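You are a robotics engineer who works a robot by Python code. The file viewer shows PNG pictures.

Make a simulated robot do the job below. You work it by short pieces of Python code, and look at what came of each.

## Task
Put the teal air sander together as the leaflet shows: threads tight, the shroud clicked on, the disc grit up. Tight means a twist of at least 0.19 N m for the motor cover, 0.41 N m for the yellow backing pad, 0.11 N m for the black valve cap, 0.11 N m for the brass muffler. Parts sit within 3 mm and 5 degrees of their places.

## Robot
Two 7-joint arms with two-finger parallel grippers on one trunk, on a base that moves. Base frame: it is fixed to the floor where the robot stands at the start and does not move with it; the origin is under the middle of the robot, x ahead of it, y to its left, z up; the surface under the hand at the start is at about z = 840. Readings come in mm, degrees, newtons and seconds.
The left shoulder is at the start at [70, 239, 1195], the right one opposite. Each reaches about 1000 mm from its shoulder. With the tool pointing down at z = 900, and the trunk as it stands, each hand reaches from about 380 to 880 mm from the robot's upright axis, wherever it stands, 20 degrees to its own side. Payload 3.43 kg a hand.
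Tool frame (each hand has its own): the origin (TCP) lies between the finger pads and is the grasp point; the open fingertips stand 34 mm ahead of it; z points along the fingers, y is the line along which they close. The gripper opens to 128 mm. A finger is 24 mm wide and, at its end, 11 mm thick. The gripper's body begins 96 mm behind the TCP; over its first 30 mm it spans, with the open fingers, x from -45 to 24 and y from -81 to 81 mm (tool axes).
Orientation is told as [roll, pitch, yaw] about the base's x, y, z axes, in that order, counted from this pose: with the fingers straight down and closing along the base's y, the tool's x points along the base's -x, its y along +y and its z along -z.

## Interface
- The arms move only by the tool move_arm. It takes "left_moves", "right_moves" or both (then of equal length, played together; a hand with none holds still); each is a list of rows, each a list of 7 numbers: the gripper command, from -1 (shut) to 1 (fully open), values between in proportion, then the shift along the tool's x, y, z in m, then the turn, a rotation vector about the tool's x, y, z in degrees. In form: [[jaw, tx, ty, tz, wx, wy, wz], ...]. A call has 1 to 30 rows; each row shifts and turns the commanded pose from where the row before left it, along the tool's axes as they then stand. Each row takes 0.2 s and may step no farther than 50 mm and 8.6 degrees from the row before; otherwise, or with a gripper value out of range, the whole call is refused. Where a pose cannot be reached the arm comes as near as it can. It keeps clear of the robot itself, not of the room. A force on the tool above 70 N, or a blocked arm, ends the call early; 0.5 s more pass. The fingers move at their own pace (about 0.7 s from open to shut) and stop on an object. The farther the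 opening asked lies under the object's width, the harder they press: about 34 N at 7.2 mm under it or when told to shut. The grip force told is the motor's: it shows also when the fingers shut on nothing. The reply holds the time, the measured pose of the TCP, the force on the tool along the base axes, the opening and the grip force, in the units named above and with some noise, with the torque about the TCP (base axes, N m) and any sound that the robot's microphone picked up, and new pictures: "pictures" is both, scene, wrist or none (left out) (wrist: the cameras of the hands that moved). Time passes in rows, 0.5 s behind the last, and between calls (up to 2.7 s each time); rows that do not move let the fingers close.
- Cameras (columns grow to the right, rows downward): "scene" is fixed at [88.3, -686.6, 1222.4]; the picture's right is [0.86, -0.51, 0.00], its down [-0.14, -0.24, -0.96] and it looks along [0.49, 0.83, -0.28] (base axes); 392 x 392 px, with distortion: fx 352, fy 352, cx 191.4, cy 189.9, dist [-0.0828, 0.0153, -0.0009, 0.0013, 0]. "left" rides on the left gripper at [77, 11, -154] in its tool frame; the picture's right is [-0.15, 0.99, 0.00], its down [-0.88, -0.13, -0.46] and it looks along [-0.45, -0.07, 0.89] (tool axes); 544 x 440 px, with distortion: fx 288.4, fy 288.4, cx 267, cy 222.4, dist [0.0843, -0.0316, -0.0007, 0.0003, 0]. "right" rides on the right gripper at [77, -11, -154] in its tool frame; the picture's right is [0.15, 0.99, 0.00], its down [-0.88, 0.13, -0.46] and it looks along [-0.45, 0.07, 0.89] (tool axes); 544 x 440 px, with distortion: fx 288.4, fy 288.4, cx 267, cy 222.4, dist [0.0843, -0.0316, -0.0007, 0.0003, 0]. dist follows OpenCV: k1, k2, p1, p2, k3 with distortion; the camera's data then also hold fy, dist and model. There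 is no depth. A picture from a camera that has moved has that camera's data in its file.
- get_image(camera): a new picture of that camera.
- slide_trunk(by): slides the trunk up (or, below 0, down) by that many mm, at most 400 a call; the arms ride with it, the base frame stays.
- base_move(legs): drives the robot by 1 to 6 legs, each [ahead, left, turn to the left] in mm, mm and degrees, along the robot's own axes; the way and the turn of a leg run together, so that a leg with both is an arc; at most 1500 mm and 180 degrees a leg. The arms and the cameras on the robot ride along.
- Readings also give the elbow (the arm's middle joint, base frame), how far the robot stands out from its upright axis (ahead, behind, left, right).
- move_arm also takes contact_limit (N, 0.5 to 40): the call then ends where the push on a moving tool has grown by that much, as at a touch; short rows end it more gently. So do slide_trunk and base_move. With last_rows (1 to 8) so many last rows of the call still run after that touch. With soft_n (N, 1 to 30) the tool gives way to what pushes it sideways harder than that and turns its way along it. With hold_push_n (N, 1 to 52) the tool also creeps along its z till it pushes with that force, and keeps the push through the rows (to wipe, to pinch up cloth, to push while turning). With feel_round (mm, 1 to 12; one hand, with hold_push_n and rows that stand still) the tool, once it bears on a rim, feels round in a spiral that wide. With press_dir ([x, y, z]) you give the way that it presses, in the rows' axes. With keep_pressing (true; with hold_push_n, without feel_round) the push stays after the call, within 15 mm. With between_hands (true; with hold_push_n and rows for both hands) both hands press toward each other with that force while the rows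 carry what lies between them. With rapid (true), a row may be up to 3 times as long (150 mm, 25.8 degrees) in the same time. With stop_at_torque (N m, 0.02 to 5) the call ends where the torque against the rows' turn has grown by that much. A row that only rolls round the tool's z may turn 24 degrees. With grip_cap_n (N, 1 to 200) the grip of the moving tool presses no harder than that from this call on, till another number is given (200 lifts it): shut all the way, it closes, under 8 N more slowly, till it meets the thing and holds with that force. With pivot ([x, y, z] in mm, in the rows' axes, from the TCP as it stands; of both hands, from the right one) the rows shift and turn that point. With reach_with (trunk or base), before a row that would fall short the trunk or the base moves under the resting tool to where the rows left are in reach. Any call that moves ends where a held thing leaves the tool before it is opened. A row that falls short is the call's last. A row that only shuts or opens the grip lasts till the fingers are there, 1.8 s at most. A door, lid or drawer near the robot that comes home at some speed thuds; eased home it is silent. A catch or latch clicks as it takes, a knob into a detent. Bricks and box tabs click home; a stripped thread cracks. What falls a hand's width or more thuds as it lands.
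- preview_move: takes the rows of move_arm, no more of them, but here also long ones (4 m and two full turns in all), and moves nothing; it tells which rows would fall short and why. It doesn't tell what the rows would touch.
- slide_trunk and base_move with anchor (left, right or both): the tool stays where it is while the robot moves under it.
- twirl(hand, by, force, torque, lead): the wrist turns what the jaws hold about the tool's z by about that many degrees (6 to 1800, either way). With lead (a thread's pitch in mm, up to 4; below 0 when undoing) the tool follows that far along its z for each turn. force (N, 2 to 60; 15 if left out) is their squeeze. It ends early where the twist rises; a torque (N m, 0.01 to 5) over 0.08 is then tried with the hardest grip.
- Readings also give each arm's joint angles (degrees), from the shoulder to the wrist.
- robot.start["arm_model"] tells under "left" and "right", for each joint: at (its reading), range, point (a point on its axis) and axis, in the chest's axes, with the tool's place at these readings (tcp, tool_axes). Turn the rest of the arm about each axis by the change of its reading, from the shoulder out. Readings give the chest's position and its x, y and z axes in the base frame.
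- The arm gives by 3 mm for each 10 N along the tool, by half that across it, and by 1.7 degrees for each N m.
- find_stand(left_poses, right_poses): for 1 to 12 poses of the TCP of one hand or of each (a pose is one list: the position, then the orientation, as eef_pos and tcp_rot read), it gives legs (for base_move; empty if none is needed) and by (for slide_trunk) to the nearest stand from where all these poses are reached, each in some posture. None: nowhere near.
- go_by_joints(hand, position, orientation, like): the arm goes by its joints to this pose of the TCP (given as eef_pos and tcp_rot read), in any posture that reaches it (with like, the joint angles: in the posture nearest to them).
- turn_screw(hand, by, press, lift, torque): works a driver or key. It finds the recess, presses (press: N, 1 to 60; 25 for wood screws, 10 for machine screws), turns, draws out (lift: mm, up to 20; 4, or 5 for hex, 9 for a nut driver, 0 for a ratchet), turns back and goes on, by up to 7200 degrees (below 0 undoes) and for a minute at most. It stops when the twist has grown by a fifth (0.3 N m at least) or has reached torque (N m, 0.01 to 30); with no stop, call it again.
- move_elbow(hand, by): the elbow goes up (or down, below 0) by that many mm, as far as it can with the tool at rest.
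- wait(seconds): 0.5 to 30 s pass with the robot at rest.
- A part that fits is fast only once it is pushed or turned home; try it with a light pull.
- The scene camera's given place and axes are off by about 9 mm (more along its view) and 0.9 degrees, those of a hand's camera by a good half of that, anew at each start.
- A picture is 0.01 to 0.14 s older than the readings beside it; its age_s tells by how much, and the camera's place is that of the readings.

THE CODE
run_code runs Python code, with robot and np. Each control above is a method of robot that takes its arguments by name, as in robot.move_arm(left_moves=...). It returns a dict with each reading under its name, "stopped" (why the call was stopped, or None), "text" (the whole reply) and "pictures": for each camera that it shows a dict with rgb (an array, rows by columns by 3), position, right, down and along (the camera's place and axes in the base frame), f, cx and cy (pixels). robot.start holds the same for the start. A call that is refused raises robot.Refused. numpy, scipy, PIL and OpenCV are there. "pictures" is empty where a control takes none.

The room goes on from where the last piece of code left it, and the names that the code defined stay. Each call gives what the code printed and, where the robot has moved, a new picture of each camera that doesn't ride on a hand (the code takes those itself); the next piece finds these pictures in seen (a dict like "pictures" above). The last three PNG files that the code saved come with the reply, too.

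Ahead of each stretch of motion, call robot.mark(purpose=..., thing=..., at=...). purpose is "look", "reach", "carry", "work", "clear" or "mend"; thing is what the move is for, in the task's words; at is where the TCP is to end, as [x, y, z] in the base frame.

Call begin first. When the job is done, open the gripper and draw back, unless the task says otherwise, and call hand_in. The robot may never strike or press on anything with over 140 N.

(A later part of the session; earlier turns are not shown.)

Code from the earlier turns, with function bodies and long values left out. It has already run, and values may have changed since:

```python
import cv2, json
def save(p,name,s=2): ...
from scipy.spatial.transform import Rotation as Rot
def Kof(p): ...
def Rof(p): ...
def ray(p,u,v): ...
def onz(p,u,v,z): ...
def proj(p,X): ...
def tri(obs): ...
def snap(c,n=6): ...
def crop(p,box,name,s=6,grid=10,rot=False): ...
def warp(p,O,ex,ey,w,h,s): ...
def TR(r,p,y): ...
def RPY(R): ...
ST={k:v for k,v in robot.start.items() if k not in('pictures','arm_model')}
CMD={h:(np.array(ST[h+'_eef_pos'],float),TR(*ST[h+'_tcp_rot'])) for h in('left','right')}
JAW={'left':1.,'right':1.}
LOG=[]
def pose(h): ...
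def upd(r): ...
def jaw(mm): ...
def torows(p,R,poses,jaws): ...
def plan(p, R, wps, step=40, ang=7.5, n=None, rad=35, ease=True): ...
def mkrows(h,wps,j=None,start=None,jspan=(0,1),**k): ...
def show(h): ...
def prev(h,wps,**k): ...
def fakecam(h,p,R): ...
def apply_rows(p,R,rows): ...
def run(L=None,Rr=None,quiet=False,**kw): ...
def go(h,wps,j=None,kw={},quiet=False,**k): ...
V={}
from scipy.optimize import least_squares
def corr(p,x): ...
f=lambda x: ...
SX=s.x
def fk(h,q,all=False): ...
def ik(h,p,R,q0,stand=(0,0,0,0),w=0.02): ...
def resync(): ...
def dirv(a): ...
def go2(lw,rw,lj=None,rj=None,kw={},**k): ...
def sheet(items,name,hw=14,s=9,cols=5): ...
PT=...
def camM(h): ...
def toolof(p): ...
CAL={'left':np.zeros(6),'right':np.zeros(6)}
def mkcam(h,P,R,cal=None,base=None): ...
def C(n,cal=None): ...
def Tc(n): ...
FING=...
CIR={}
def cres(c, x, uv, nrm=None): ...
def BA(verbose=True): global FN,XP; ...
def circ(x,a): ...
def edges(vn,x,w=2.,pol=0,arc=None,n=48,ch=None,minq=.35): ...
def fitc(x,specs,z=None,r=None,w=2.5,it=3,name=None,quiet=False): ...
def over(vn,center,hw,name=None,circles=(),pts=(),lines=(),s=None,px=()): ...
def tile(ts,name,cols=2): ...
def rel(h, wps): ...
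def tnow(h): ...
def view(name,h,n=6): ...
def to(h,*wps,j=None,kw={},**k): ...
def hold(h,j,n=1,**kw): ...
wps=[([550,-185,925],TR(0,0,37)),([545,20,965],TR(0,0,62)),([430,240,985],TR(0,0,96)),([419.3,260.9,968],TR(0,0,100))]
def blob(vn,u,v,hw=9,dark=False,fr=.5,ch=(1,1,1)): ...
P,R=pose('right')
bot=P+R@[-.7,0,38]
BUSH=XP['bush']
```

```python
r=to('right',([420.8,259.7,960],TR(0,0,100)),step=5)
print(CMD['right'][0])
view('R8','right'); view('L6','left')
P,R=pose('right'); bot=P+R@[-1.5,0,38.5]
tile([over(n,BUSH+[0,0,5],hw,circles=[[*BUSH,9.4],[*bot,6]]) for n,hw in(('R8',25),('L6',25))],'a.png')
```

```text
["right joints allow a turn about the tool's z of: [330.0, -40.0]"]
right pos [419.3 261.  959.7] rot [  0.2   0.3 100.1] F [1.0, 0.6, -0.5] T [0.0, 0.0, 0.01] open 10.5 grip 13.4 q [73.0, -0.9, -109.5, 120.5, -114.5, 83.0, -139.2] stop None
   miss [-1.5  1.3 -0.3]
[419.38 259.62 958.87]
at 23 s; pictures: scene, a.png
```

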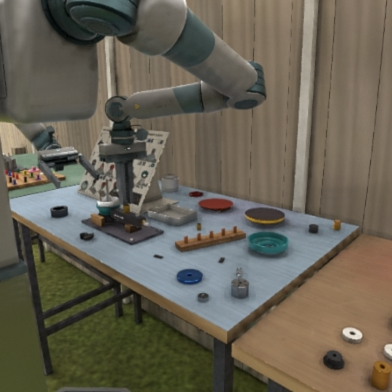

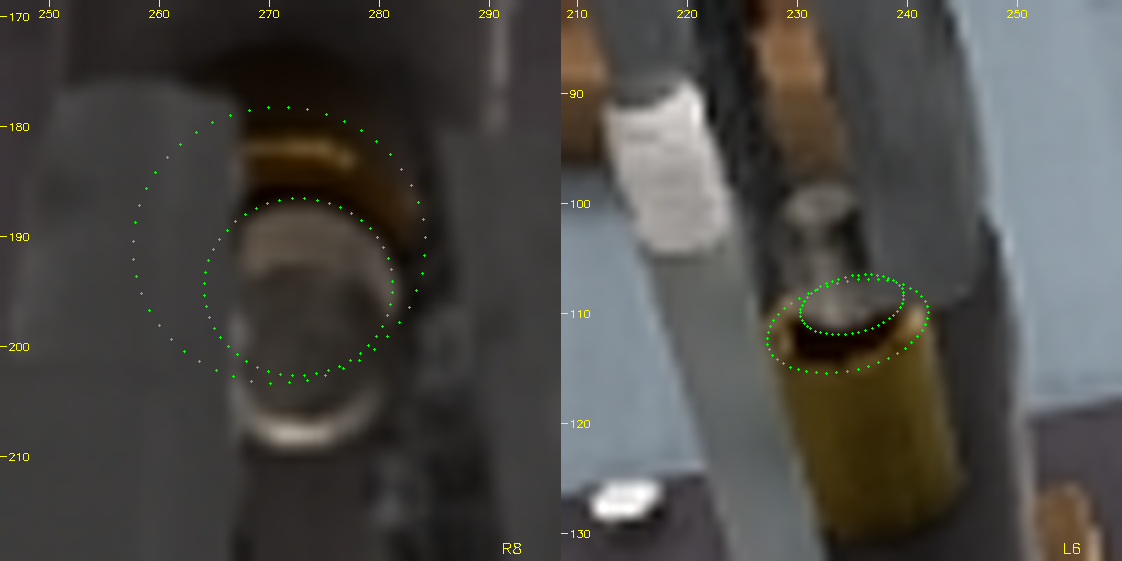

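```python
def track(va,vb,X,win=21):
    a=proj(C(va),X).astype(np.float32); b=proj(C(vb),X).astype(np.float32)
    ga=cv2.cvtColor(V[va]['rgb'],cv2.COLOR_RGB2GRAY).astype(float);gb=cv2.cvtColor(V[vb]['rgb'],cv2.COLOR_RGB2GRAY).astype(float); gb=np.clip(gb*ga[:150].mean()/gb[:150].mean(),0,255)
    q,st,er=cv2.calcOpticalFlowPyrLK(ga.astype(np.uint8),gb.astype(np.uint8),a.reshape(-1,1,2),b.reshape(-1,1,2).copy(),winSize=(win,win),maxLevel=1,flags=cv2.OPTFLOW_USE_INITIAL_FLOW)
    return q[:,0],b
X=np.array([XP['boltA'],XP['boltB'],XP['stud'],XP['cw'],onz(C('R7'),145,212,860),onz(C('R7'),45,208,860),onz(C('R7'),120,48,860),onz(C('R7'),168,240,842),onz(C('R7'),352,45,848),onz(C('R7'),204,42,848),onz(C('R7'),407,190,848)])
q,b=track('R7','R8',X); print((q-b).round(1).tolist())
P,R=V['R8']['T']
f=lambda x:(proj(mkcam('right',P+x[:3],Rot.from_rotvec(x[3:],degrees=True).as_matrix()@R),X)-q).ravel()
s=least_squares(f,np.zeros(6),loss='soft_l1',f_scale=.2); print(s.x,np.abs(s.fun).mean())
for n in('R7','R8'): print(n,V[n]['T'][0],RPY(V[n]['T'][1]),toolof(V[n])[0],RPY(toolof(V[n])[1]),V[n]['age_s'])
view('R8b','right'); print(toolof(V['R8b'])[0],RPY(toolof(V['R8b'])[1])); q2,b=track('R7','R8b',X); print((q2-q).round(1).tolist())
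print(LOG[-2]);print(LOG[-1])
```

```text
[[1.7999999523162842, 1.899999976158142], [1.5, 2.299999952316284], [2.0999999046325684, 1.2999999523162842], [1.100000023841858, 1.399999976158142], [0.800000011920929, 1.100000023841858], [0.8999999761581421, 0.800000011920929], [0.800000011920929, 1.0], [1.100000023841858, 0.800000011920929], [1.7999999523162842, 1.2000000476837158], [1.399999976158142, 1.2999999523162842], [1.0, 1.5]]
[ 1.38 -0.72 -0.76  0.09  0.03  0.11] 0.24056216614972667
R7 [422.1 260.3 969.3] [-0.3 -0.2 99.7] [419.8  259.98 970.91] [-0.24 -0.26 99.7 ] 0.049
R8 [419.3 261.  959.7] [  0.2   0.3 100.1] [419.85 260.65 959.3 ] [  0.16   0.1  100.13] 0.044
[419.85 260.65 959.3 ] [  0.16   0.1  100.13]
[[0.0, -0.0], [0.0, 0.0], [-0.0, 0.0], [0.0, 0.0], [-0.0, 0.0], [-0.0, -0.0], [-0.0, -0.0], [-0.0, -0.0], [-0.0, -0.0], [0.0, 0.0], [-0.0, -0.0]]
clock: 20.8
left_eef_pos: [323.4, 482.8, 977.7]
left_tcp_rot: [-0.3, 65.9, 104.8]
left_ft_force: [-0.2, -0.8, -0.1]
left_wrist_torque: [0.0, -0.01, -0.02]
left_opening: 128.3
left_grasp_force: 0.0
left_joint angles: [55.6, 86.7, -114.1, 114.2, 163.8, -43.1, 41.5]
left_elbow: [77.3, 768.8, 1345.6]
right_eef_pos: [422.1, 260.3, 969.3]
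right_tcp_rot: [-0.3, -0.2, 99.7]
right_ft_force: [0.0, -0.4, 0.0]
right_wrist_torque: [0.03, 0.03, 0.02]
right_opening: 10.5
right_grasp_force: 13.0
right_joint angles: [73.7, -0.8, -108.6, 121.6, -114.1, 83.7, -138.2]
right_elbow: [657.8, 26.3, 1258.2]
right joints allow a turn about the tool's z of: [330.0, -40.0]
trunk travel left (down, up): [-870.0, 70.0]
robot x, y, heading: [143.9, 94.1, 14.9]
stands out: [565.0, 299.0, 740.0, 302.0]
chest position: [146.8, 101.0, 1386.7]
chest axes: [[0.9657, 0.2596, -0.0027], [-0.2596, 0.9657, -0.0022], [0.002, 0.0028, 1.0]]
clock: 22.6
left_eef_pos: [323.3, 483.2, 977.5]
left_tcp_rot: [-0.2, 65.9, 104.8]
left_ft_force: [-0.1, -0.2, 1.0]
left_wrist_torque: [0.02, -0.03, -0.03]
left_opening: 128.3
left_grasp_force: 0.1
left_joint angles: [55.6, 86.7, -114.1, 114.2, 163.8, -43.1, 41.4]
left_elbow: [77.3, 768.8, 1345.6]
right_eef_pos: [419.3, 261.0, 959.7]
right_tcp_rot: [0.2, 0.3, 100.1]
right_ft_force: [1.0, 0.6, -0.5]
right_wrist_torque: [0.0, 0.0, 0.01]
right_opening: 10.5
right_grasp_force: 13.4
right_joint angles: [73.0, -0.9, -109.5, 120.5, -114.5, 83.0, -139.2]
right_elbow: [657.9, 24.9, 1252.9]
right joints allow a turn about the tool's z of: [330.0, -40.0]
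trunk travel left (down, up): [-870.0, 70.0]
robot x, y, heading: [143.9, 94.1, 14.9]
stands out: [563.0, 299.0, 740.0, 302.0]
chest position: [146.7, 101.2, 1386.6]
chest axes: [[0.9657, 0.2596, -0.0027], [-0.2596, 0.9657, -0.0024], [0.002, 0.003, 1.0]]
at 23 s; pictures: none, as the robot has not moved
```

```python
def by(h,d=(0,0,0),rot=(0,0,0),j=None,n=1,kw={},tail=[]):
    # shift by d (base axes) and turn by rot (base axes, rotation vector) from the commanded pose
    p,R=CMD[h]; d=np.array(d,float); rot=np.array(rot,float); j1=JAW[h] if j is None else j
    poses=[(p+d*(i+1)/n,Rot.from_rotvec(rot*(i+1)/n,degrees=True).as_matrix()@R) for i in range(n)]
    rows=torows(p,R,poses,[j1]*n)+tail
    return run(**{'L' if h=='left' else 'Rr':rows},**kw)
robot.mark(purpose='carry',thing='white valve',at=[420.8,259.7,952])
r=by('right',(0.1,-.6,-8),n=6,kw=dict(contact_limit=3))
view('R9','right'); view('L7','left')
tile([over(n,BUSH+[0,0,5],hw,circles=[[*BUSH,9.4]]) for n,hw in(('R9',25),('L7',25))],'a.png')
```

```text
right pos [420.  260.4 955.6] rot [  0.1   0.2 100.1] F [1.3, 1.9, -0.6] T [0.05, -0.04, -0.02] open 10.8 grip 13.9 q [72.7, -0.8, -110.0, 120.3, -115.1, 82.7, -139.2] stop stopped in row 6 (right hand): the force on the tool changed by as much as was asked; the commanded pose now lies on the row's line, as far along as the tool got
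   err [0. 0. 0.]
    ["right joints allow a turn about the tool's z of: [330.0, -40.0]", "stopped in row 6 (right hand): the force on the tool changed by as much as was asked; the commanded pose now lies on the row's line, as far along as the tool got"]
at 24 s; pictures: scene, a.png
```

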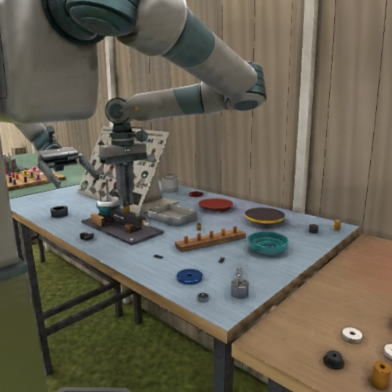

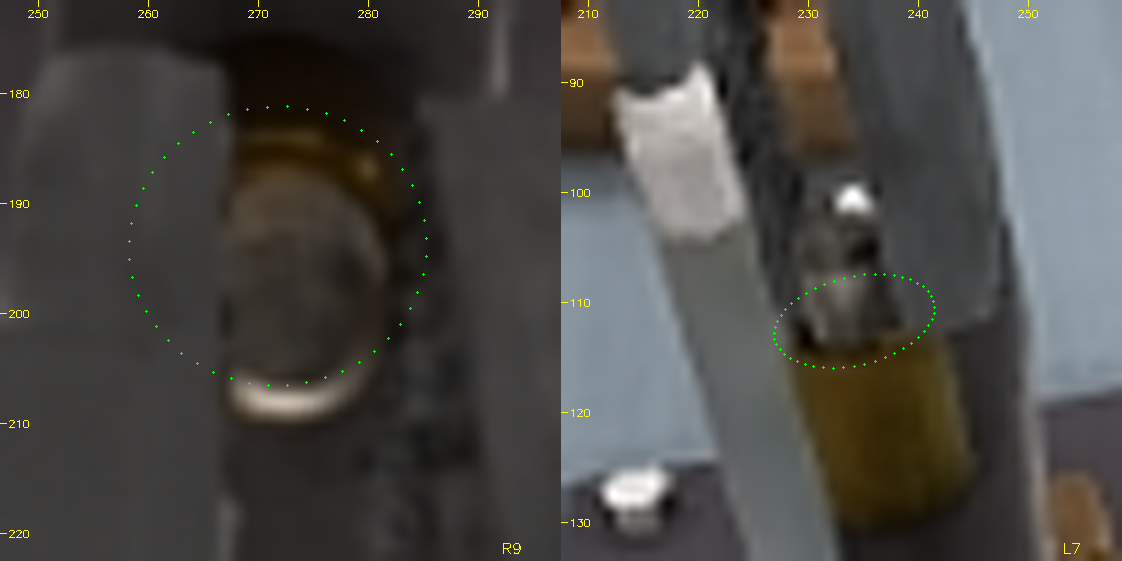

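```python
r=by('right',(0.4,.7,-3.6),n=4,kw=dict(contact_limit=5))
view('R10','right'); view('L8','left')
tile([over(n,BUSH+[0,0,5],hw,circles=[[*BUSH,9.4]]) for n,hw in(('R10',25),('L8',25))],'a.png')
```

```text
right pos [419.4 261.2 954.2] rot [  0.1   0.2 100.1] F [0.2, -0.2, 4.2] T [0.04, -0.04, -0.02] open 10.8 grip 14.3 q [72.6, -0.9, -110.1, 120.0, -115.1, 82.6, -139.4] stop None
   err [-1.   0.1  2.2]
    ["right joints allow a turn about the tool's z of: [330.0, -40.0]"]
at 25 s; pictures: scene, a.png
```

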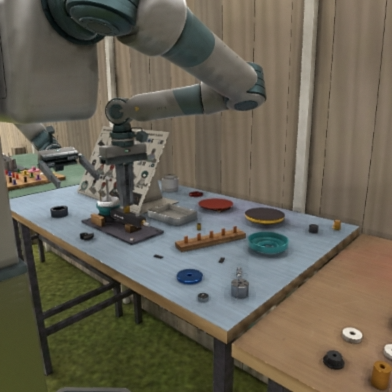

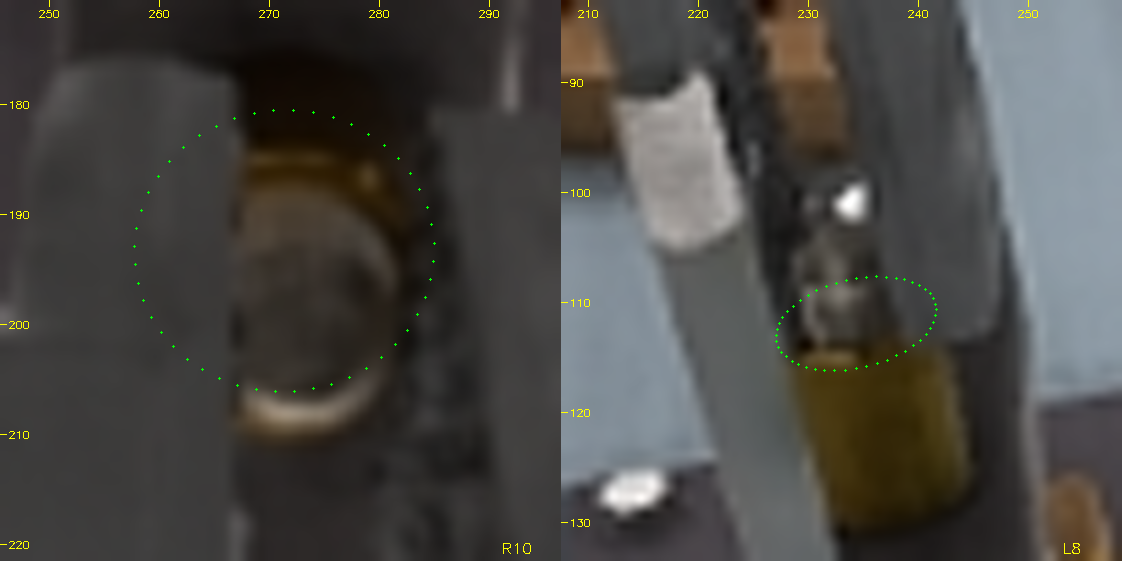

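```python
robot.mark(purpose='clear',thing='white valve',at=[421,258,985])
p,R=CMD['right']
rows=torows(p,R,[(p+[0,0,1.5],R),(p+[0,0,2],R),(p+[0,0,12],R),(p+[2,-6,32],R)],[jaw(20),jaw(24),jaw(28),jaw(28)])
r=run(Rr=rows)
view('R11','right'); view('L9','left')
tile([over(n,BUSH+[0,0,0],hw,circles=[[*BUSH,9.4]]) for n,hw in(('R11',25),('L9',25))],'a.png'); save(V['R11'],'b.png')
```

```text
right pos [421.  255.  984.5] rot [  0.1   0.3 100.1] F [0.9, -0.3, -0.3] T [0.0, -0.03, -0.04] open 28.0 grip 0.1 q [75.2, -0.4, -107.6, 123.2, -111.9, 84.2, -138.0] stop None
   err [-1.4 -0.1  0.5]
    ["right joints allow a turn about the tool's z of: [320.0, -40.0]"]
at 27 s; pictures: scene, a.png, b.png
```

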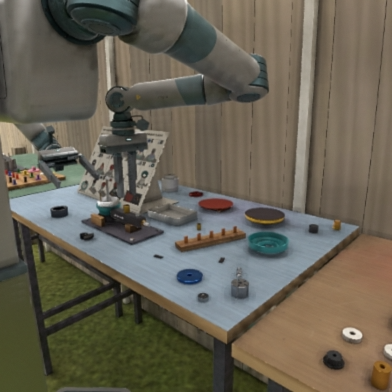

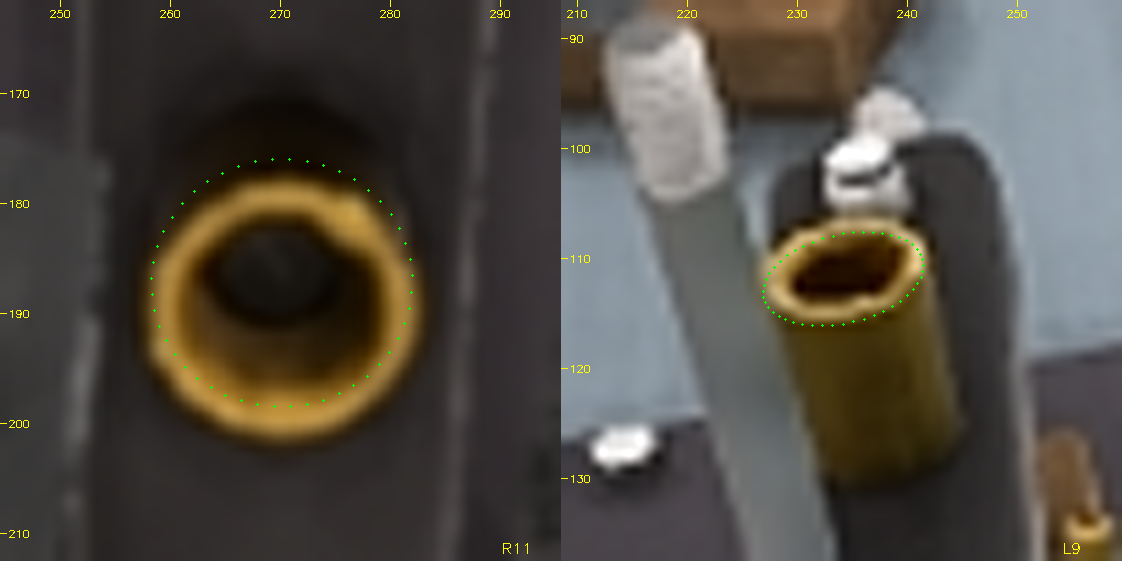

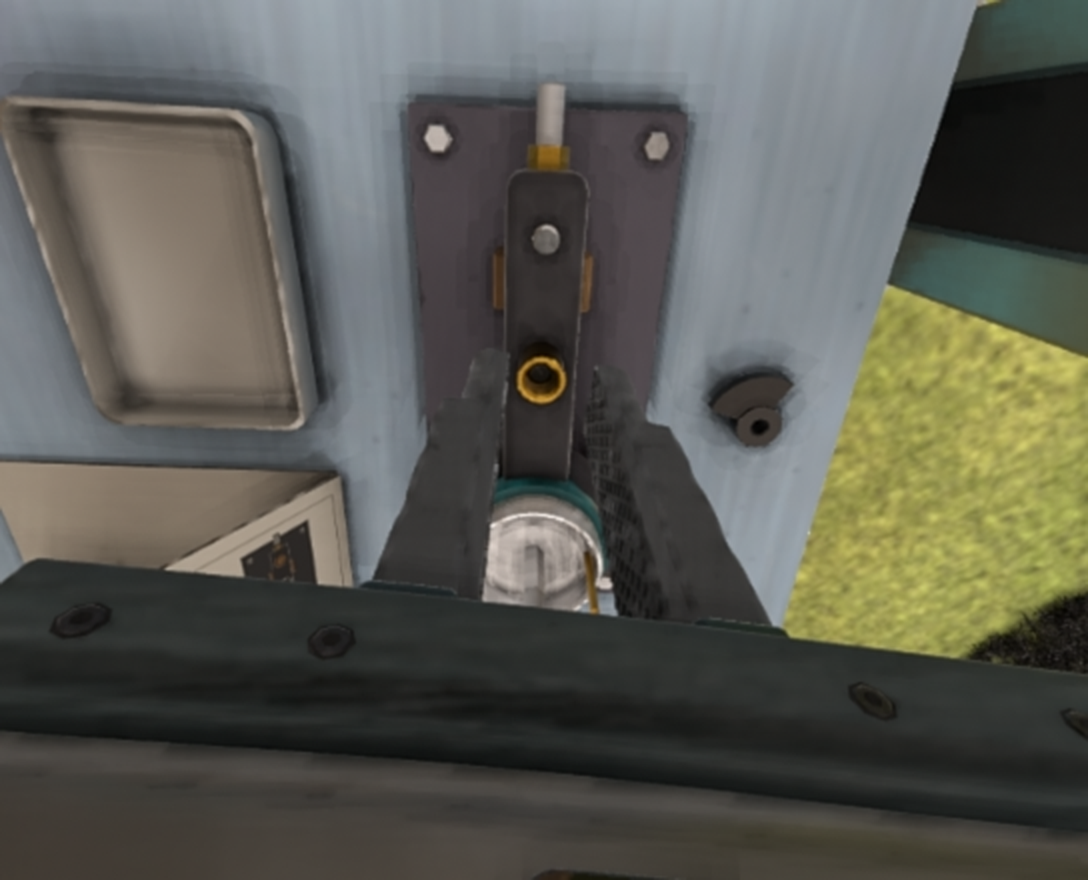

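```python
from scipy.sparse import lil_matrix
def prior(p):
    if 'T0' not in p:
        P1,R1=p['tcp']; P2,R2=toolof(p)
        p['T0']=(.6*P1+.4*P2,Rot.from_matrix(np.array([R1,R2])).mean().as_matrix()); p['d']=np.zeros(6)
    return p['T0']
def vpose(p,d=None):
    P,R=prior(p); d=p['d'] if d is None else d
    return P+d[:3],Rot.from_rotvec(d[3:],degrees=True).as_matrix()@R
def C(n,cal=None,d=None):
    p=V[n]
    if p['h']=='scene': return corr(p,SX)
    return mkcam(p['h'],*vpose(p,d),cal,p)
def TP(n): return vpose(V[n])
def view(name,h,n=6):
    p=snap(h,n); p['h']=h
    if h!='scene': p['tcp']=pose(h); p['op']=ST[h+'_opening']; p['cmd']=CMD[h]; prior(p)
    V[name]=p; return p
def ortho(vn,X,half,s=4):
    return warp(C(vn),np.array(X,float)+[-half,half,0],[1,0,0],[0,-1,0],2*half+1/s,2*half+1/s,s)
LM={}  # name -> (reference views, half size)
def match(vn,k,marg=4,s=4):
    refs,half=LM[k]; c=C(vn); X=XP[k]
    uv=proj(c,X)[0]
    if not(6<uv[0]<538 and 6<uv[1]<330): return None,0
    dv=(X-c['position'])/np.linalg.norm(X-c['position'])
    rv=max([r for r in refs if r!=vn],key=lambda r:dv@(X-C(r)['position'])/np.linalg.norm(X-C(r)['position']),default=None)
    if rv is None: return None,0
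    Xr=onz(C(rv),*PT[k][rv],X[2])
    g=lambda im:cv2.cvtColor(im,cv2.COLOR_RGB2GRAY).astype(np.float32)
    a=g(ortho(rv,Xr,half,s)); b=g(ortho(vn,X,half+marg,s)); m=cv2.matchTemplate(b,a,cv2.TM_CCOEFF_NORMED)
    i,j=np.unravel_index(m.argmax(),m.shape)
    if min(i,j)==0 or max(i,j)==m.shape[0]-1: return None,0
    sp=lambda l,c_,r:.5*(l-r)/(l-2*c_+r)
    di=i+sp(m[i-1,j],m[i,j],m[i+1,j])-marg*s; dj=j+sp(m[i,j-1],m[i,j],m[i,j+1])-marg*s
    return tuple(proj(c,X+[dj/s,-di/s,0])[0]),m.max()
SIG=np.array([.7,.7,.7,.08,.08,.08])
def loc(vn,add=True,thr=.88,quiet=False,skip=()):
    obs={}
    for k in LM:
        if k in skip: continue
        if vn in PT[k] and vn in LM[k][0]: obs[k]=PT[k][vn]; continue
        uv,q=match(vn,k)
        if q>thr: obs[k]=uv
    p=V[vn]
    if obs:
        X=np.array([XP[k] for k in obs]); uv=np.array(list(obs.values()))
        f=lambda d:np.r_[(proj(C(vn,None,d),X)-uv).ravel()/.25,d/SIG]
        s=least_squares(f,p['d'],loss='soft_l1',f_scale=1.5); p['d']=s.x; res=(proj(C(vn),X)-uv)
        if add:
            for k,r in zip(obs,res):
                if np.abs(r).max()<1: PT[k][vn]=obs[k]
        if not quiet: print(vn,'d',p['d'],{k:r.round(1).tolist() for k,r in zip(obs,res)})
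    P,R=TP(vn)
    if not quiet: print('   ',vn,'pose',P,RPY(R),'n',len(obs))
    return P,R
def BA(verbose=False,views=None):
    global FN
    names=[k for k in PT if len(PT[k])>1]; cn=list(CIR)
    vs=sorted(set(v for k in names for v in PT[k])|set(v for k in cn for v in CIR[k]['e']))
    for v in vs: prior(V[v])
    for k in names:
        if k not in XP: XP[k]=tri([(C(v),*uv) for v,uv in PT[k].items()])[0]
    op=15; oc=op+3*len(names); ov=oc+4*len(cn)
    x0=np.r_[CAL['left'],CAL['right'],FN,np.ravel([XP[k] for k in names]),np.ravel([CIR[k]['x'] for k in cn]),np.ravel([V[v]['d'] for v in vs])]
    byv={v:[i for i,k in enumerate(names) if v in PT[k]] for v in vs}; uvs={v:np.array([PT[names[i]][v] for i in byv[v]]) for v in vs}
    def f(x,dep=None):
        cal={'left':x[:6],'right':x[6:12]}; out=[]; X=x[op:oc].reshape(-1,3)
        for j,v in enumerate(vs):
            h=V[v]['h']; d=x[ov+6*j:ov+6*j+6]; c=C(v,cal[h],d); base=list(range(0,6) if h=='left' else range(6,12))+list(range(ov+6*j,ov+6*j+6))
            if byv[v]:
                out.append((proj(c,X[byv[v]])-uvs[v]).ravel()/.3)
                if dep is not None:
                    for i in byv[v]: dep+=[base+[op+3*i,op+3*i+1,op+3*i+2]]*2
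            for i,k in enumerate(cn):
                if v in CIR[k]['e']:
                    r=cres(c,x[oc+4*i:oc+4*i+4],CIR[k]['e'][v]); out.append(np.nan_to_num(r)/.25*np.sqrt(min(1,8/len(r))))
                    if dep is not None: dep+=[base+list(range(oc+4*i,oc+4*i+4))]*len(r)
            out.append(d/SIG)
            if dep is not None: dep+=[[ov+6*j+i] for i in range(6)]
        for v,sy,o,sx,u,w in FING:
            h=V[v]['h']; c=mkcam(h,np.zeros(3),np.eye(3),cal[h]); out.append((proj(c,[sx*(12+x[12]),sy*(o/2+x[13]),34+x[14]])[0]-(u,w))/.6)
            if dep is not None: dep+=[list(range(15))]*2
        out+=[x[:3]/3,x[3:6]/.4,x[6:9]/3,x[9:12]/.4,x[12:15]/.5]
        if dep is not None: dep+=[[i] for i in range(15)]
        return np.concatenate(out)
    dep=[]; r0=f(x0,dep); S=lil_matrix((len(r0),len(x0)))
    for i,d in enumerate(dep): S[i,d]=1
    from scipy.optimize._numdiff import approx_derivative, group_columns
    gr=group_columns(S); x=x0.copy()
    for it in range(6):
        r=f(x); J=approx_derivative(f,x,method='2-point',abs_step=1e-4,sparsity=(S,gr),f0=r).toarray(); w=(1+(r/2)**2)**-.5
        H=J.T@(J*w[:,None])+1e-6*np.eye(len(x)); dx=-np.linalg.solve(H,J.T@(w*r)); x+=dx
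        if np.abs(dx).max()<.02: break
    CAL['left'],CAL['right']=x[:6].copy(),x[6:12].copy(); FN=x[12:15].copy(); sd=np.sqrt(np.diag(np.linalg.inv(H)))
    for i,k in enumerate(names): XP[k]=x[op+3*i:op+3*i+3].copy()
    for i,k in enumerate(cn): CIR[k]['x']=x[oc+4*i:oc+4*i+4].copy()
    for j,v in enumerate(vs): V[v]['d']=x[ov+6*j:ov+6*j+6].copy()
    print('BA rms',np.sqrt(np.mean(f(x)**2)).round(2),CAL,FN,'sd',sd[:12])
    if verbose:
        for i,k in enumerate(names): print(k,XP[k],'sd',sd[op+3*i:op+3*i+3],'worst',max((round(float(np.abs(proj(C(v),XP[k])[0]-uv).max()),1),v) for v,uv in PT[k].items()))
        for i,k in enumerate(cn): print(k,CIR[k]['x'],'sd',sd[oc+4*i:oc+4*i+4])
def addlm(k,vn,u,v,z,half):
    PT[k]={vn:(u,v)}; XP[k]=onz(C(vn),u,v,z); LM[k]=([vn],half)
del V['R8b']
PT['cw']['R7']=(389.1,213.0)
BA()
LM['boltA']=(['R7','L5','L0'],9);LM['boltB']=(['R7','L5','L0'],9);LM['cw']=(['R7','L5'],13);LM['dv']=(['R3','L4','R0'],16)
addlm('pcA','R11',204.3,52,847,8);addlm('pcB','R11',341.6,56.5,847,8);addlm('nip','R11',274.3,78,880,10);addlm('trayc','R11',146,211,860,14);addlm('trayd','R11',120,56,860,14)
for v in['R11','R7','R8','R9','R10']: loc(v)
xb=fitc([*BUSH,9.7],{'R11':dict(ch=[-1,-1,0]),'L0':dict(ch=[-1,-1,0]),'L9':dict(ch=[-1,-1,0],arc='far')},name='bushO',w=3)
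for v in['L9']: loc(v)
BA(True)
```

```text
BA rms 0.5 {'left': array([ 4.28, -1.95,  4.54, -0.24, -0.28,  0.32]), 'right': array([-5.5 , -3.33,  3.65, -0.03,  0.1 ,  0.29])} [-0.48  0.65 -0.37] sd [0.58 0.42 0.88 0.08 0.1  0.11 0.55 0.38 0.88 0.09 0.09 0.08]
R11 d [ 0.08  0.02 -0.06  0.    0.    0.  ] {'boltA': [-0.3, 0.0], 'boltB': [-0.2, -0.0], 'cw': [-0.0, 0.1], 'pcA': [0.1, -0.0], 'pcB': [0.1, -0.0], 'nip': [0.1, -0.0], 'trayc': [0.0, 0.0], 'trayd': [0.1, -0.0]}
    R11 pose [420.65 254.86 984.41] [  0.05   0.28 100.11] n 8
R7 d [-0.34  0.27  0.23 -0.01 -0.06 -0.08] {'boltA': [-0.1, 0.2], 'boltB': [-0.6, 0.1], 'cw': [-0.1, -0.1], 'pcA': [0.1, -0.0], 'pcB': [0.5, -0.3], 'nip': [0.3, 0.3], 'trayc': [-0.0, 0.0], 'trayd': [-0.1, -0.3]}
    R7 pose [420.84 260.44 970.17] [-0.32 -0.21 99.62] n 8
R8 d [-0.2  -0.52  0.11 -0.05 -0.03  0.01] {'boltA': [-0.4, -0.2], 'boltB': [-0.5, -0.5], 'cw': [-0.2, 0.1], 'pcA': [0.2, 0.3], 'pcB': [0.3, -0.1], 'nip': [0.3, 0.5], 'trayc': [0.1, 0.1], 'trayd': [-0.1, -0.1]}
    R8 pose [419.32 260.34 959.65] [  0.16   0.25 100.13] n 8
R9 d [-0.09  0.16 -0.6  -0.03 -0.01  0.04] {'boltA': [-0.4, -0.1], 'boltB': [-0.4, -0.7], 'cw': [-0.3, 0.1], 'pcA': [0.1, 0.4], 'pcB': [0.3, -0.2], 'nip': [0.3, 0.3], 'trayc': [0.1, 0.0], 'trayd': [0.1, -0.0]}
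    R9 pose [419.73 260.18 955.14] [  0.11   0.19 100.11] n 8
R10 d [ 0.41 -0.72  0.22 -0.05 -0.04  0.03] {'boltA': [-0.3, 0.0], 'boltB': [-0.4, -0.8], 'cw': [-0.3, 0.1], 'pcA': [0.2, 0.3], 'pcB': [0.4, -0.2], 'nip': [0.2, 0.2], 'trayc': [0.1, 0.0], 'trayd': [-0.1, -0.1]}
    R10 pose [419.65 260.37 953.88] [  0.09   0.25 100.12] n 8
bushO [419.92 262.37 919.62   9.54] rms {'R11': (48, 0.1), 'L0': (41, 0.1), 'L9': (24, 0.11)}
L9 d [-0.01  0.18 -0.47  0.05  0.01 -0.04] {'boltA': [-0.1, -0.0], 'boltB': [0.0, 0.1], 'cw': [-0.0, 0.0], 'dv': [0.2, 0.0]}
    L9 pose [322.91 483.96 977.49] [ -0.23  65.91 104.77] n 4
BA rms 0.42 {'left': array([ 4.43, -1.95,  4.3 , -0.26, -0.29,  0.35]), 'right': array([-5.43, -3.37,  3.43, -0.03,  0.1 ,  0.27])} [-0.47  0.72 -0.37] sd [0.52 0.38 0.81 0.07 0.09 0.09 0.53 0.36 0.76 0.08 0.09 0.07]
spacer [604.31 157.51 856.74] sd [0.4  0.48 0.76] worst (0.2, 'R1')
white [ 547.17 -187.98  851.47] sd [0.47 0.47 1.03] worst (0.3, 'R1')
cap [877.45 -37.57 858.72] sd [0.82 0.73 1.18] worst (0.1, 'R2')
boltA [487.9  197.04 851.9 ] sd [0.31 0.37 0.67] worst (0.5, 'L0')
boltB [397.54 170.43 851.62] sd [0.3  0.37 0.68] worst (0.5, 'R7')
dv [543.52 -46.28 841.39] sd [0.4  0.46 0.87] worst (0.2, 'R1')
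bush [419.79 261.66 918.27] sd [0.33 0.53 0.68] worst (0.1, 'L4')
corner [1030.85  -84.63  839.86] sd [1.19 0.91 1.43] worst (0.2, 'R2')
w1 [ 587.32 -381.78  827.51] sd [0.66 0.94 1.37] worst (0.2, 'R0')
rotor [ 489.   -187.15  864.85] sd [0.49 0.47 1.06] worst (0.1, 'L4')
blue [435.62 -77.69 847.91] sd [0.46 0.54 0.92] worst (0.1, 'R4')
bearing [ 415.12 -164.1   846.12] sd [0.58 0.54 1.05] worst (0.3, 'L4')
stud [434.1  214.21 904.25] sd [0.31 0.39 0.68] worst (0.3, 'L4')
cw [290.7  275.3  850.41] sd [0.39 0.38 0.62] worst (0.2, 'R7')
pcA [500.17 189.1  858.08] sd [1.82 0.41 8.69] worst (0.2, 'R7')
pcB [390.61 155.63 844.9 ] sd [1.69 1.13 7.93] worst (0.2, 'R7')
nip [441.48 188.29 890.83] sd [ 0.39  0.42 10.68] worst (0.3, 'R11')
trayc [525.2  343.05 864.38] sd [2.64 5.08 8.43] worst (0.1, 'R9')
trayd [561.47 213.75 863.1 ] sd [2.98 0.71 6.56] worst (0.2, 'R7')
bushO [419.77 262.52 919.5    9.53] sd [0.28 0.34 0.59 0.06]
at 27 s; pictures: none, as the robot has not moved
```

```python
ZP={'pcA':(847,1.5),'pcB':(847,1.5),'nip':(880,4),'trayc':(862,4),'trayd':(862,4)}
import inspect
Xs=tri([(C('R3'),333.5,122.3),(C('L4'),236.6,38.7),(C('R0'),259.7,8.5)]); print(Xs); Xs=Xs[0]
tile([over(n,Xs-[0,0,8],hw,circles=[[*Xs,5.5],[Xs[0],Xs[1],839.5,5.5]]) for n,hw in(('R3',15),('L4',12),('R0',12),('R4',20),('L9',12),('R5',30))],'a.png',3)
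```

```text
(array([ 534.25, -126.44,  857.3 ]), [np.float64(0.1), np.float64(1.2), np.float64(1.2)])
at 27 s; pictures: a.png
```

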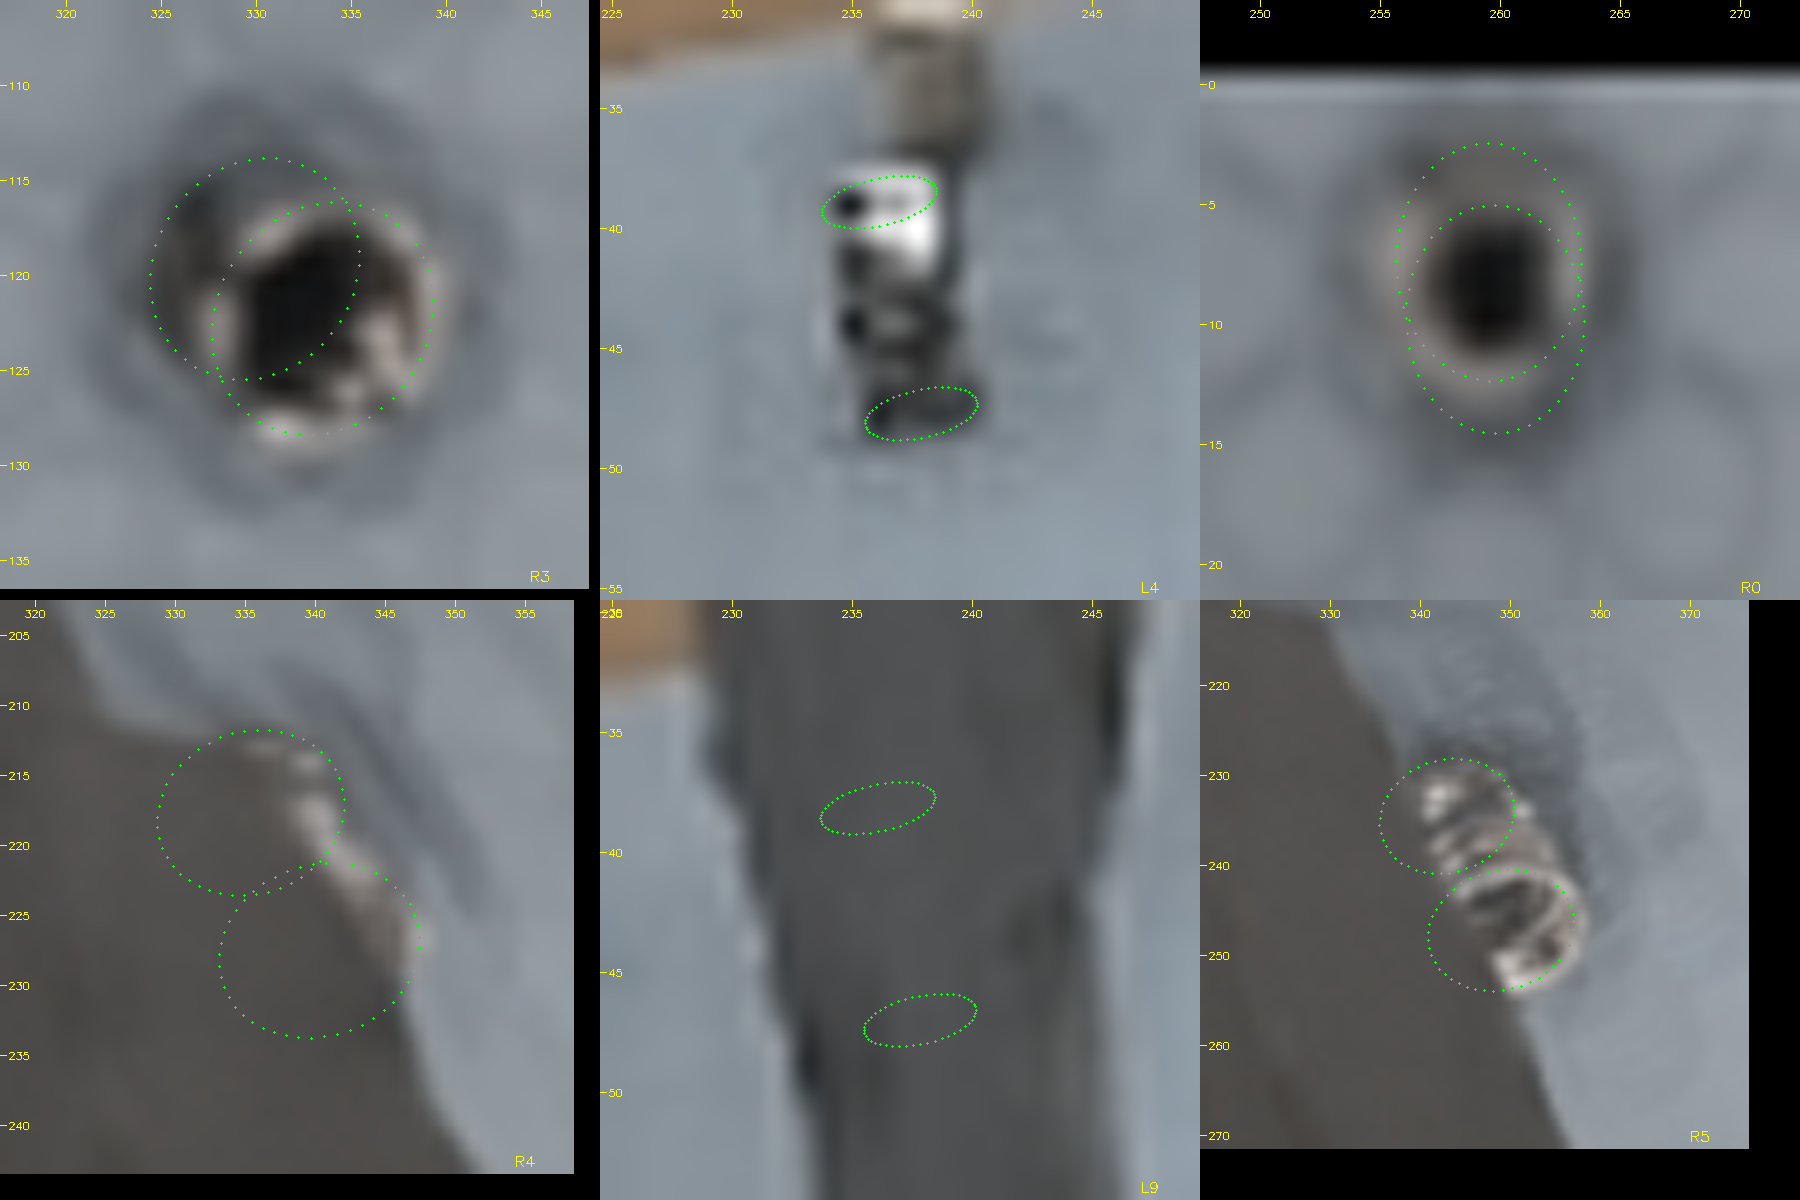

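```python
LASTV={}
def tnow(h):
    for n in reversed(list(V)):
        p=V[n]
        if p['h']==h:
            if p.get('clock')==ST['clock']: return TP(n)
            break
    q=robot.get_image(camera=h)['pictures'][h]; q['h']=h; q['tcp']=pose(h); return prior(q)
_view=view
def view(name,h,n=6):
    p=_view(name,h,n); p['clock']=ST['clock']; return p
V['R11']['clock']=ST['clock']
def to(h,*wps,j=None,kw={},**k):
    w=rel(h,wps); r=go(h,w,j,kw,quiet=True,**k); show(h); print('   miss',tnow(h)[0]-wps[-1][0]); return r
robot.mark(purpose='reach',thing='valve spring',at=[534.3,-126.4,884])
r=to('right',([535,30,968],TR(0,0,66)),([535,-124,935],TR(0,0,45)),([534.3,-126.4,884],TR(0,0,45)),j=jaw(26),step=42,rad=25)
view('R12','right'); P,R=loc('R12')
tile([over('R12',Xs,40,circles=[[Xs[0],Xs[1],858.5,5.8],[Xs[0],Xs[1],839.5,5.8]],pts=[P+R@[0,0,34]])],'a.png',1); save(V['R12'],'b.png')
```

```text
["right joints allow a turn about the tool's z of: [360.0, -60.0]"]
right pos [ 535.  -127.6  883.9] rot [ 0.4 -0.1 45.2] F [0.4, 0.3, 0.5] T [-0.02, 0.0, -0.02] open 26.9 grip 0.1 q [65.1, 63.8, -117.3, 133.6, -135.9, 64.9, -126.9] stop None
   miss [ 0.46 -0.5  -0.26]
    R12 pose [ 534.76 -126.9   883.74] [ 0.39 -0.13 45.17] n 0
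at 30 s; pictures: scene, a.png, b.png
```

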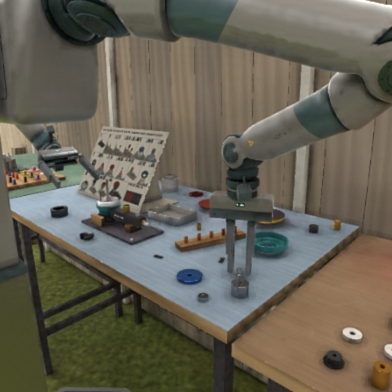

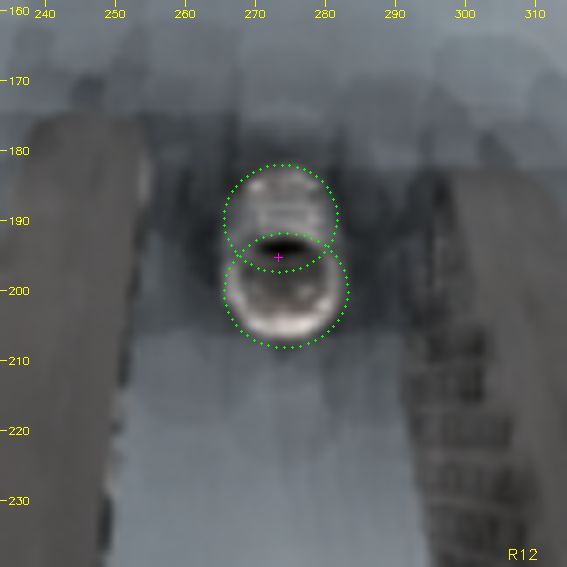

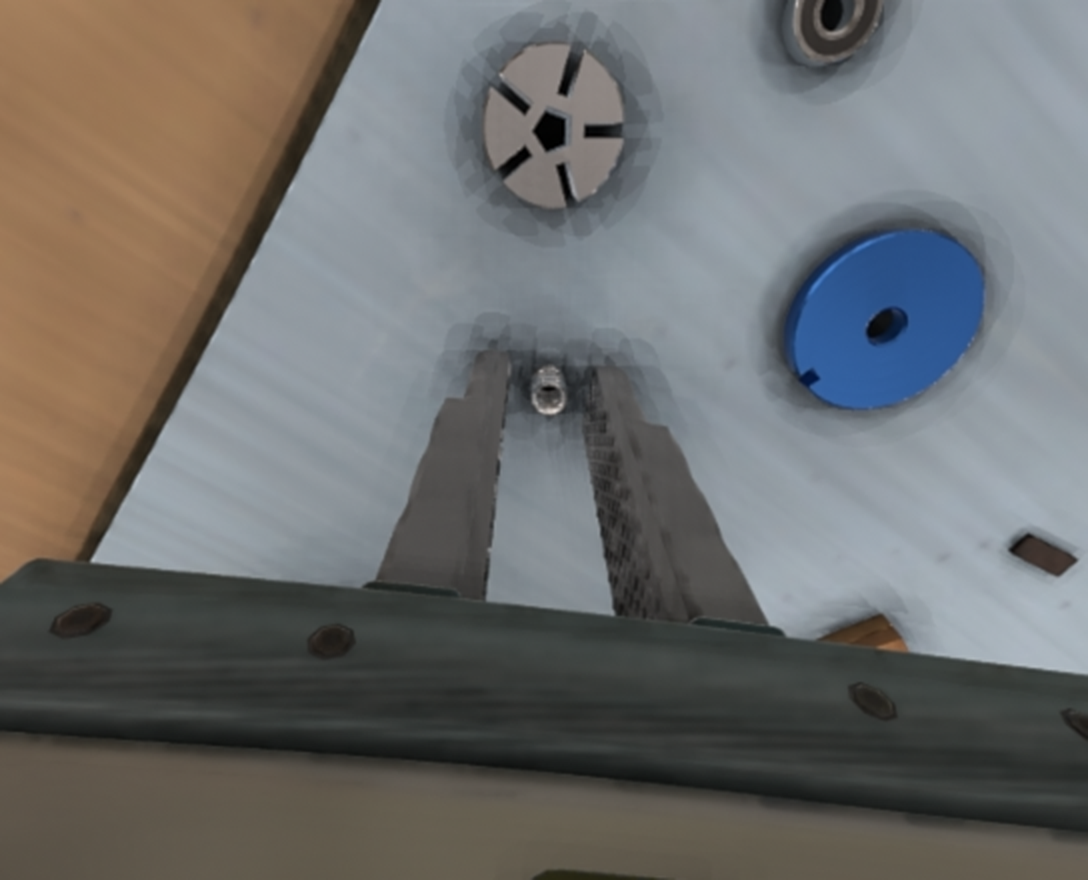

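```python
r=hold('right',-1,grip_cap_n=10)
view('R13','right')
BUSH=CIR['bushO']['x'][:3].copy()
robot.mark(purpose='carry',thing='valve spring',at=[419.8,262.8,955])
r=to('right',([537,-122,935],TR(0,0,47)),([535,30,975],TR(0,0,68)),([425,250,990],TR(0,0,98)),([419.8,262.8,969],TR(0,0,100)),step=42,rad=25)
view('R14','right'); P,R=loc('R14'); view('L10','left'); loc('L10')
bot=P+R@[.3,0,44.2]; print('bottom-bush',bot-BUSH)
tile([over(n,BUSH+[0,0,5],hw,circles=[[*BUSH,9.5],[*bot,5.7]]) for n,hw in(('R14',25),('L10',25))],'a.png')
```

```text
right pos [ 535.  -127.2  884. ] rot [ 0.4  0.1 45.1] F [-0.3, -1.0, -0.5] T [-0.01, -0.01, 0.01] open 10.7 grip 10.8 q [65.2, 63.6, -117.2, 133.5, -135.5, 65.2, -127.0] stop None
   err [-1.1  -0.8   0.18]
    ["right joints allow a turn about the tool's z of: [360.0, -60.0]"]
    ["right joints allow a turn about the tool's z of: [330.0, -40.0]"]
right pos [419.9 262.2 968.3] rot [-0.4 -0.1 99.8] F [-0.7, 0.1, -0.4] T [-0.01, 0.0, 0.0] open 10.7 grip 10.1 q [73.9, -1.2, -108.7, 121.3, -114.0, 83.6, -138.1] stop None
   miss [-0.45 -0.53 -0.51]
R14 d [ 0.41  0.67  0.18 -0.03  0.01  0.03] {'boltA': [-0.1, -0.1], 'boltB': [-0.1, 0.3], 'cw': [0.0, 0.1], 'pcA': [-0.0, -0.1], 'pcB': [0.1, -0.3], 'nip': [-0.0, 0.2], 'trayc': [0.1, -0.1], 'trayd': [-0.0, 0.1]}
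    R14 pose [419.76 262.94 968.67] [-0.32 -0.11 99.78] n 8
L10 d [ 0.19  0.2   0.12 -0.01 -0.02  0.01] {'boltA': [-0.1, -0.0], 'boltB': [0.0, -0.0], 'cw': [0.0, 0.1]}
    L10 pose [322.81 483.18 977.28] [ -0.33  65.94 104.73] n 3
bottom-bush [0.27 0.25 4.98]
at 35 s; pictures: scene, a.png
```

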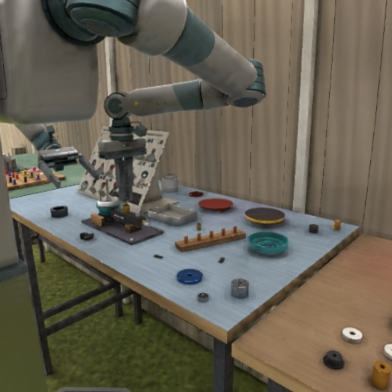

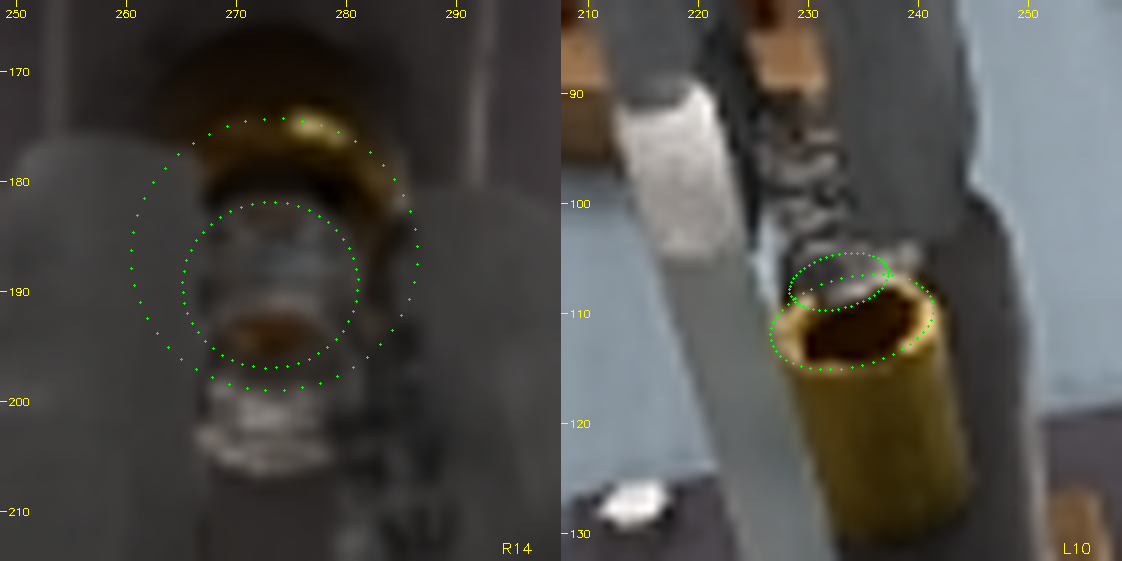

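```python
r=by('right',(-.3,-.3,-13.3),n=6,kw=dict(contact_limit=4))
view('R15','right'); P,R=loc('R15',quiet=True); print(P); view('L11','left')
tile([over(n,BUSH+[0,0,5],hw,circles=[[*BUSH,9.5]]) for n,hw in(('R15',25),('L11',25))],'a.png')
```

```text
right pos [418.4 263.2 955.6] rot [ 0.   0.3 99.9] F [0.6, -0.1, 0.0] T [-0.01, 0.0, 0.02] open 10.7 grip 10.4 q [72.8, -1.3, -109.8, 119.8, -114.7, 82.7, -139.0] stop None
   err [-1.86  0.46  0.3 ]
    ["right joints allow a turn about the tool's z of: [330.0, -40.0]"]
[419.56 263.65 955.2 ]
at 37 s; pictures: scene, a.png
```

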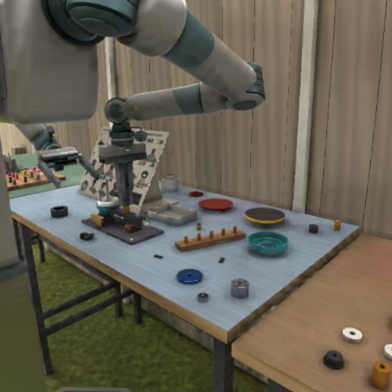

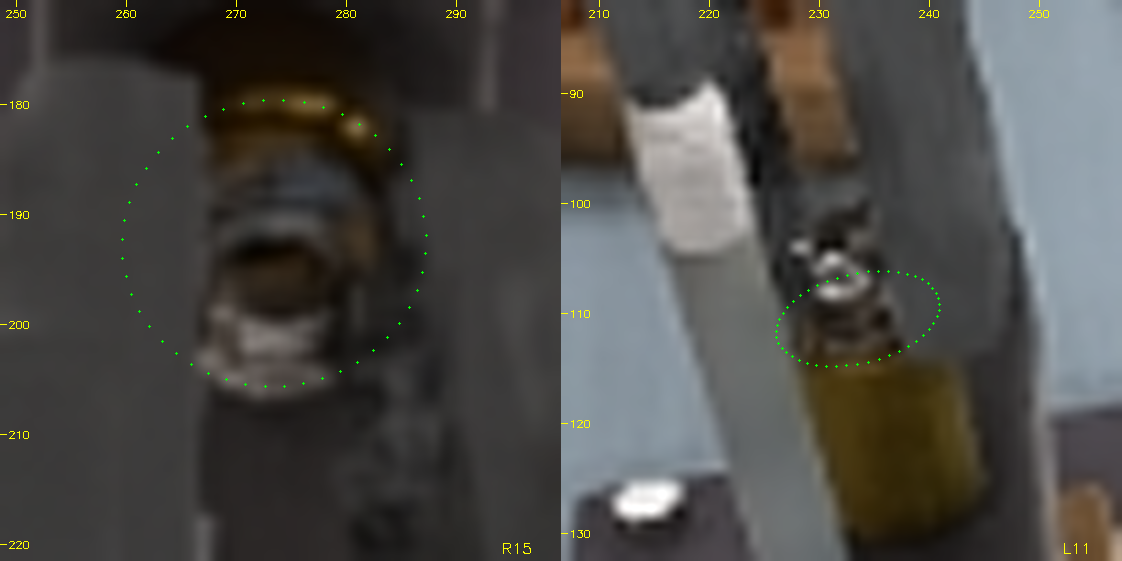

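```python
robot.mark(purpose='clear',thing='valve spring',at=[420,262,985])
p,R=CMD['right']
w=rel('right',[([422,258,990],TR(0,0,99)),([620,130,985],TR(0,0,58)),([868,-33,950],TR(0,0,8)),([877.5,-37.6,915],TR(0,0,5))])
pre=torows(p,R,[(p,R),(p+[0,0,1],R)],[jaw(20),jaw(24)])
j0=JAW['right']; JAW['right']=jaw(24)
rows=pre+mkrows('right',w,jaw(46),start=(p+[0,0,1],R),jspan=(.15,.7),step=44,rad=20); JAW['right']=j0
print(len(rows),robot.preview_move(right_moves=rows)['text'])
```

```text
17 every row is in reach
at 37 s; pictures: scene
```

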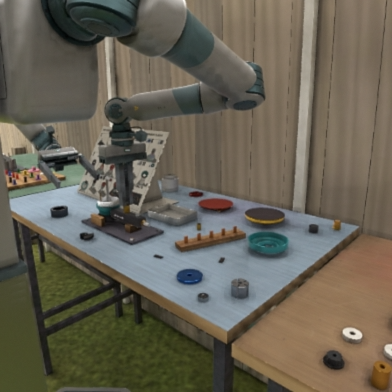

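```python
r=run(Rr=rows[:4],quiet=True) if False else None
robot.mark(purpose='reach',thing='black valve cap',at=[877.5,-37.6,880])
r=run(Rr=rows)
view('R16','right'); view('L12','left'); loc('L12')
MUF=tri([(C('R16'),*proj(C('R16'),[952,-59,865])[0]),(C('L4'),62,57.5)])[0]
tile([over('R16',XP['cap'],45,circles=[[*XP['cap'],12]]),over('R16',[952,-59,858],45),over('L12',BUSH,25),over('L12',[915,-48,850],30)],'a.png'); save(V['R16'],'b.png')
```

```text
right pos [877.5 -39.2 915.8] rot [0.2 0.1 4.9] F [-0.4, -0.2, -0.7] T [-0.04, 0.04, 0.0] open 45.8 grip 0.1 q [72.1, 40.0, -96.1, 75.4, -99.2, 69.4, -132.3] stop None
   err [-0.7 -0.7  0.7]
    ["right joints allow a turn about the tool's z of: [310.0, -40.0]"]
L12 d [ 0.28  0.18  0.13  0.   -0.02 -0.  ] {'boltA': [-0.2, -0.0], 'boltB': [-0.0, 0.0], 'cw': [0.0, 0.0], 'dv': [0.1, 0.0]}
    L12 pose [322.81 483.36 977.2 ] [ -0.33  65.93 104.71] n 4
at 42 s; pictures: scene, a.png, b.png
```

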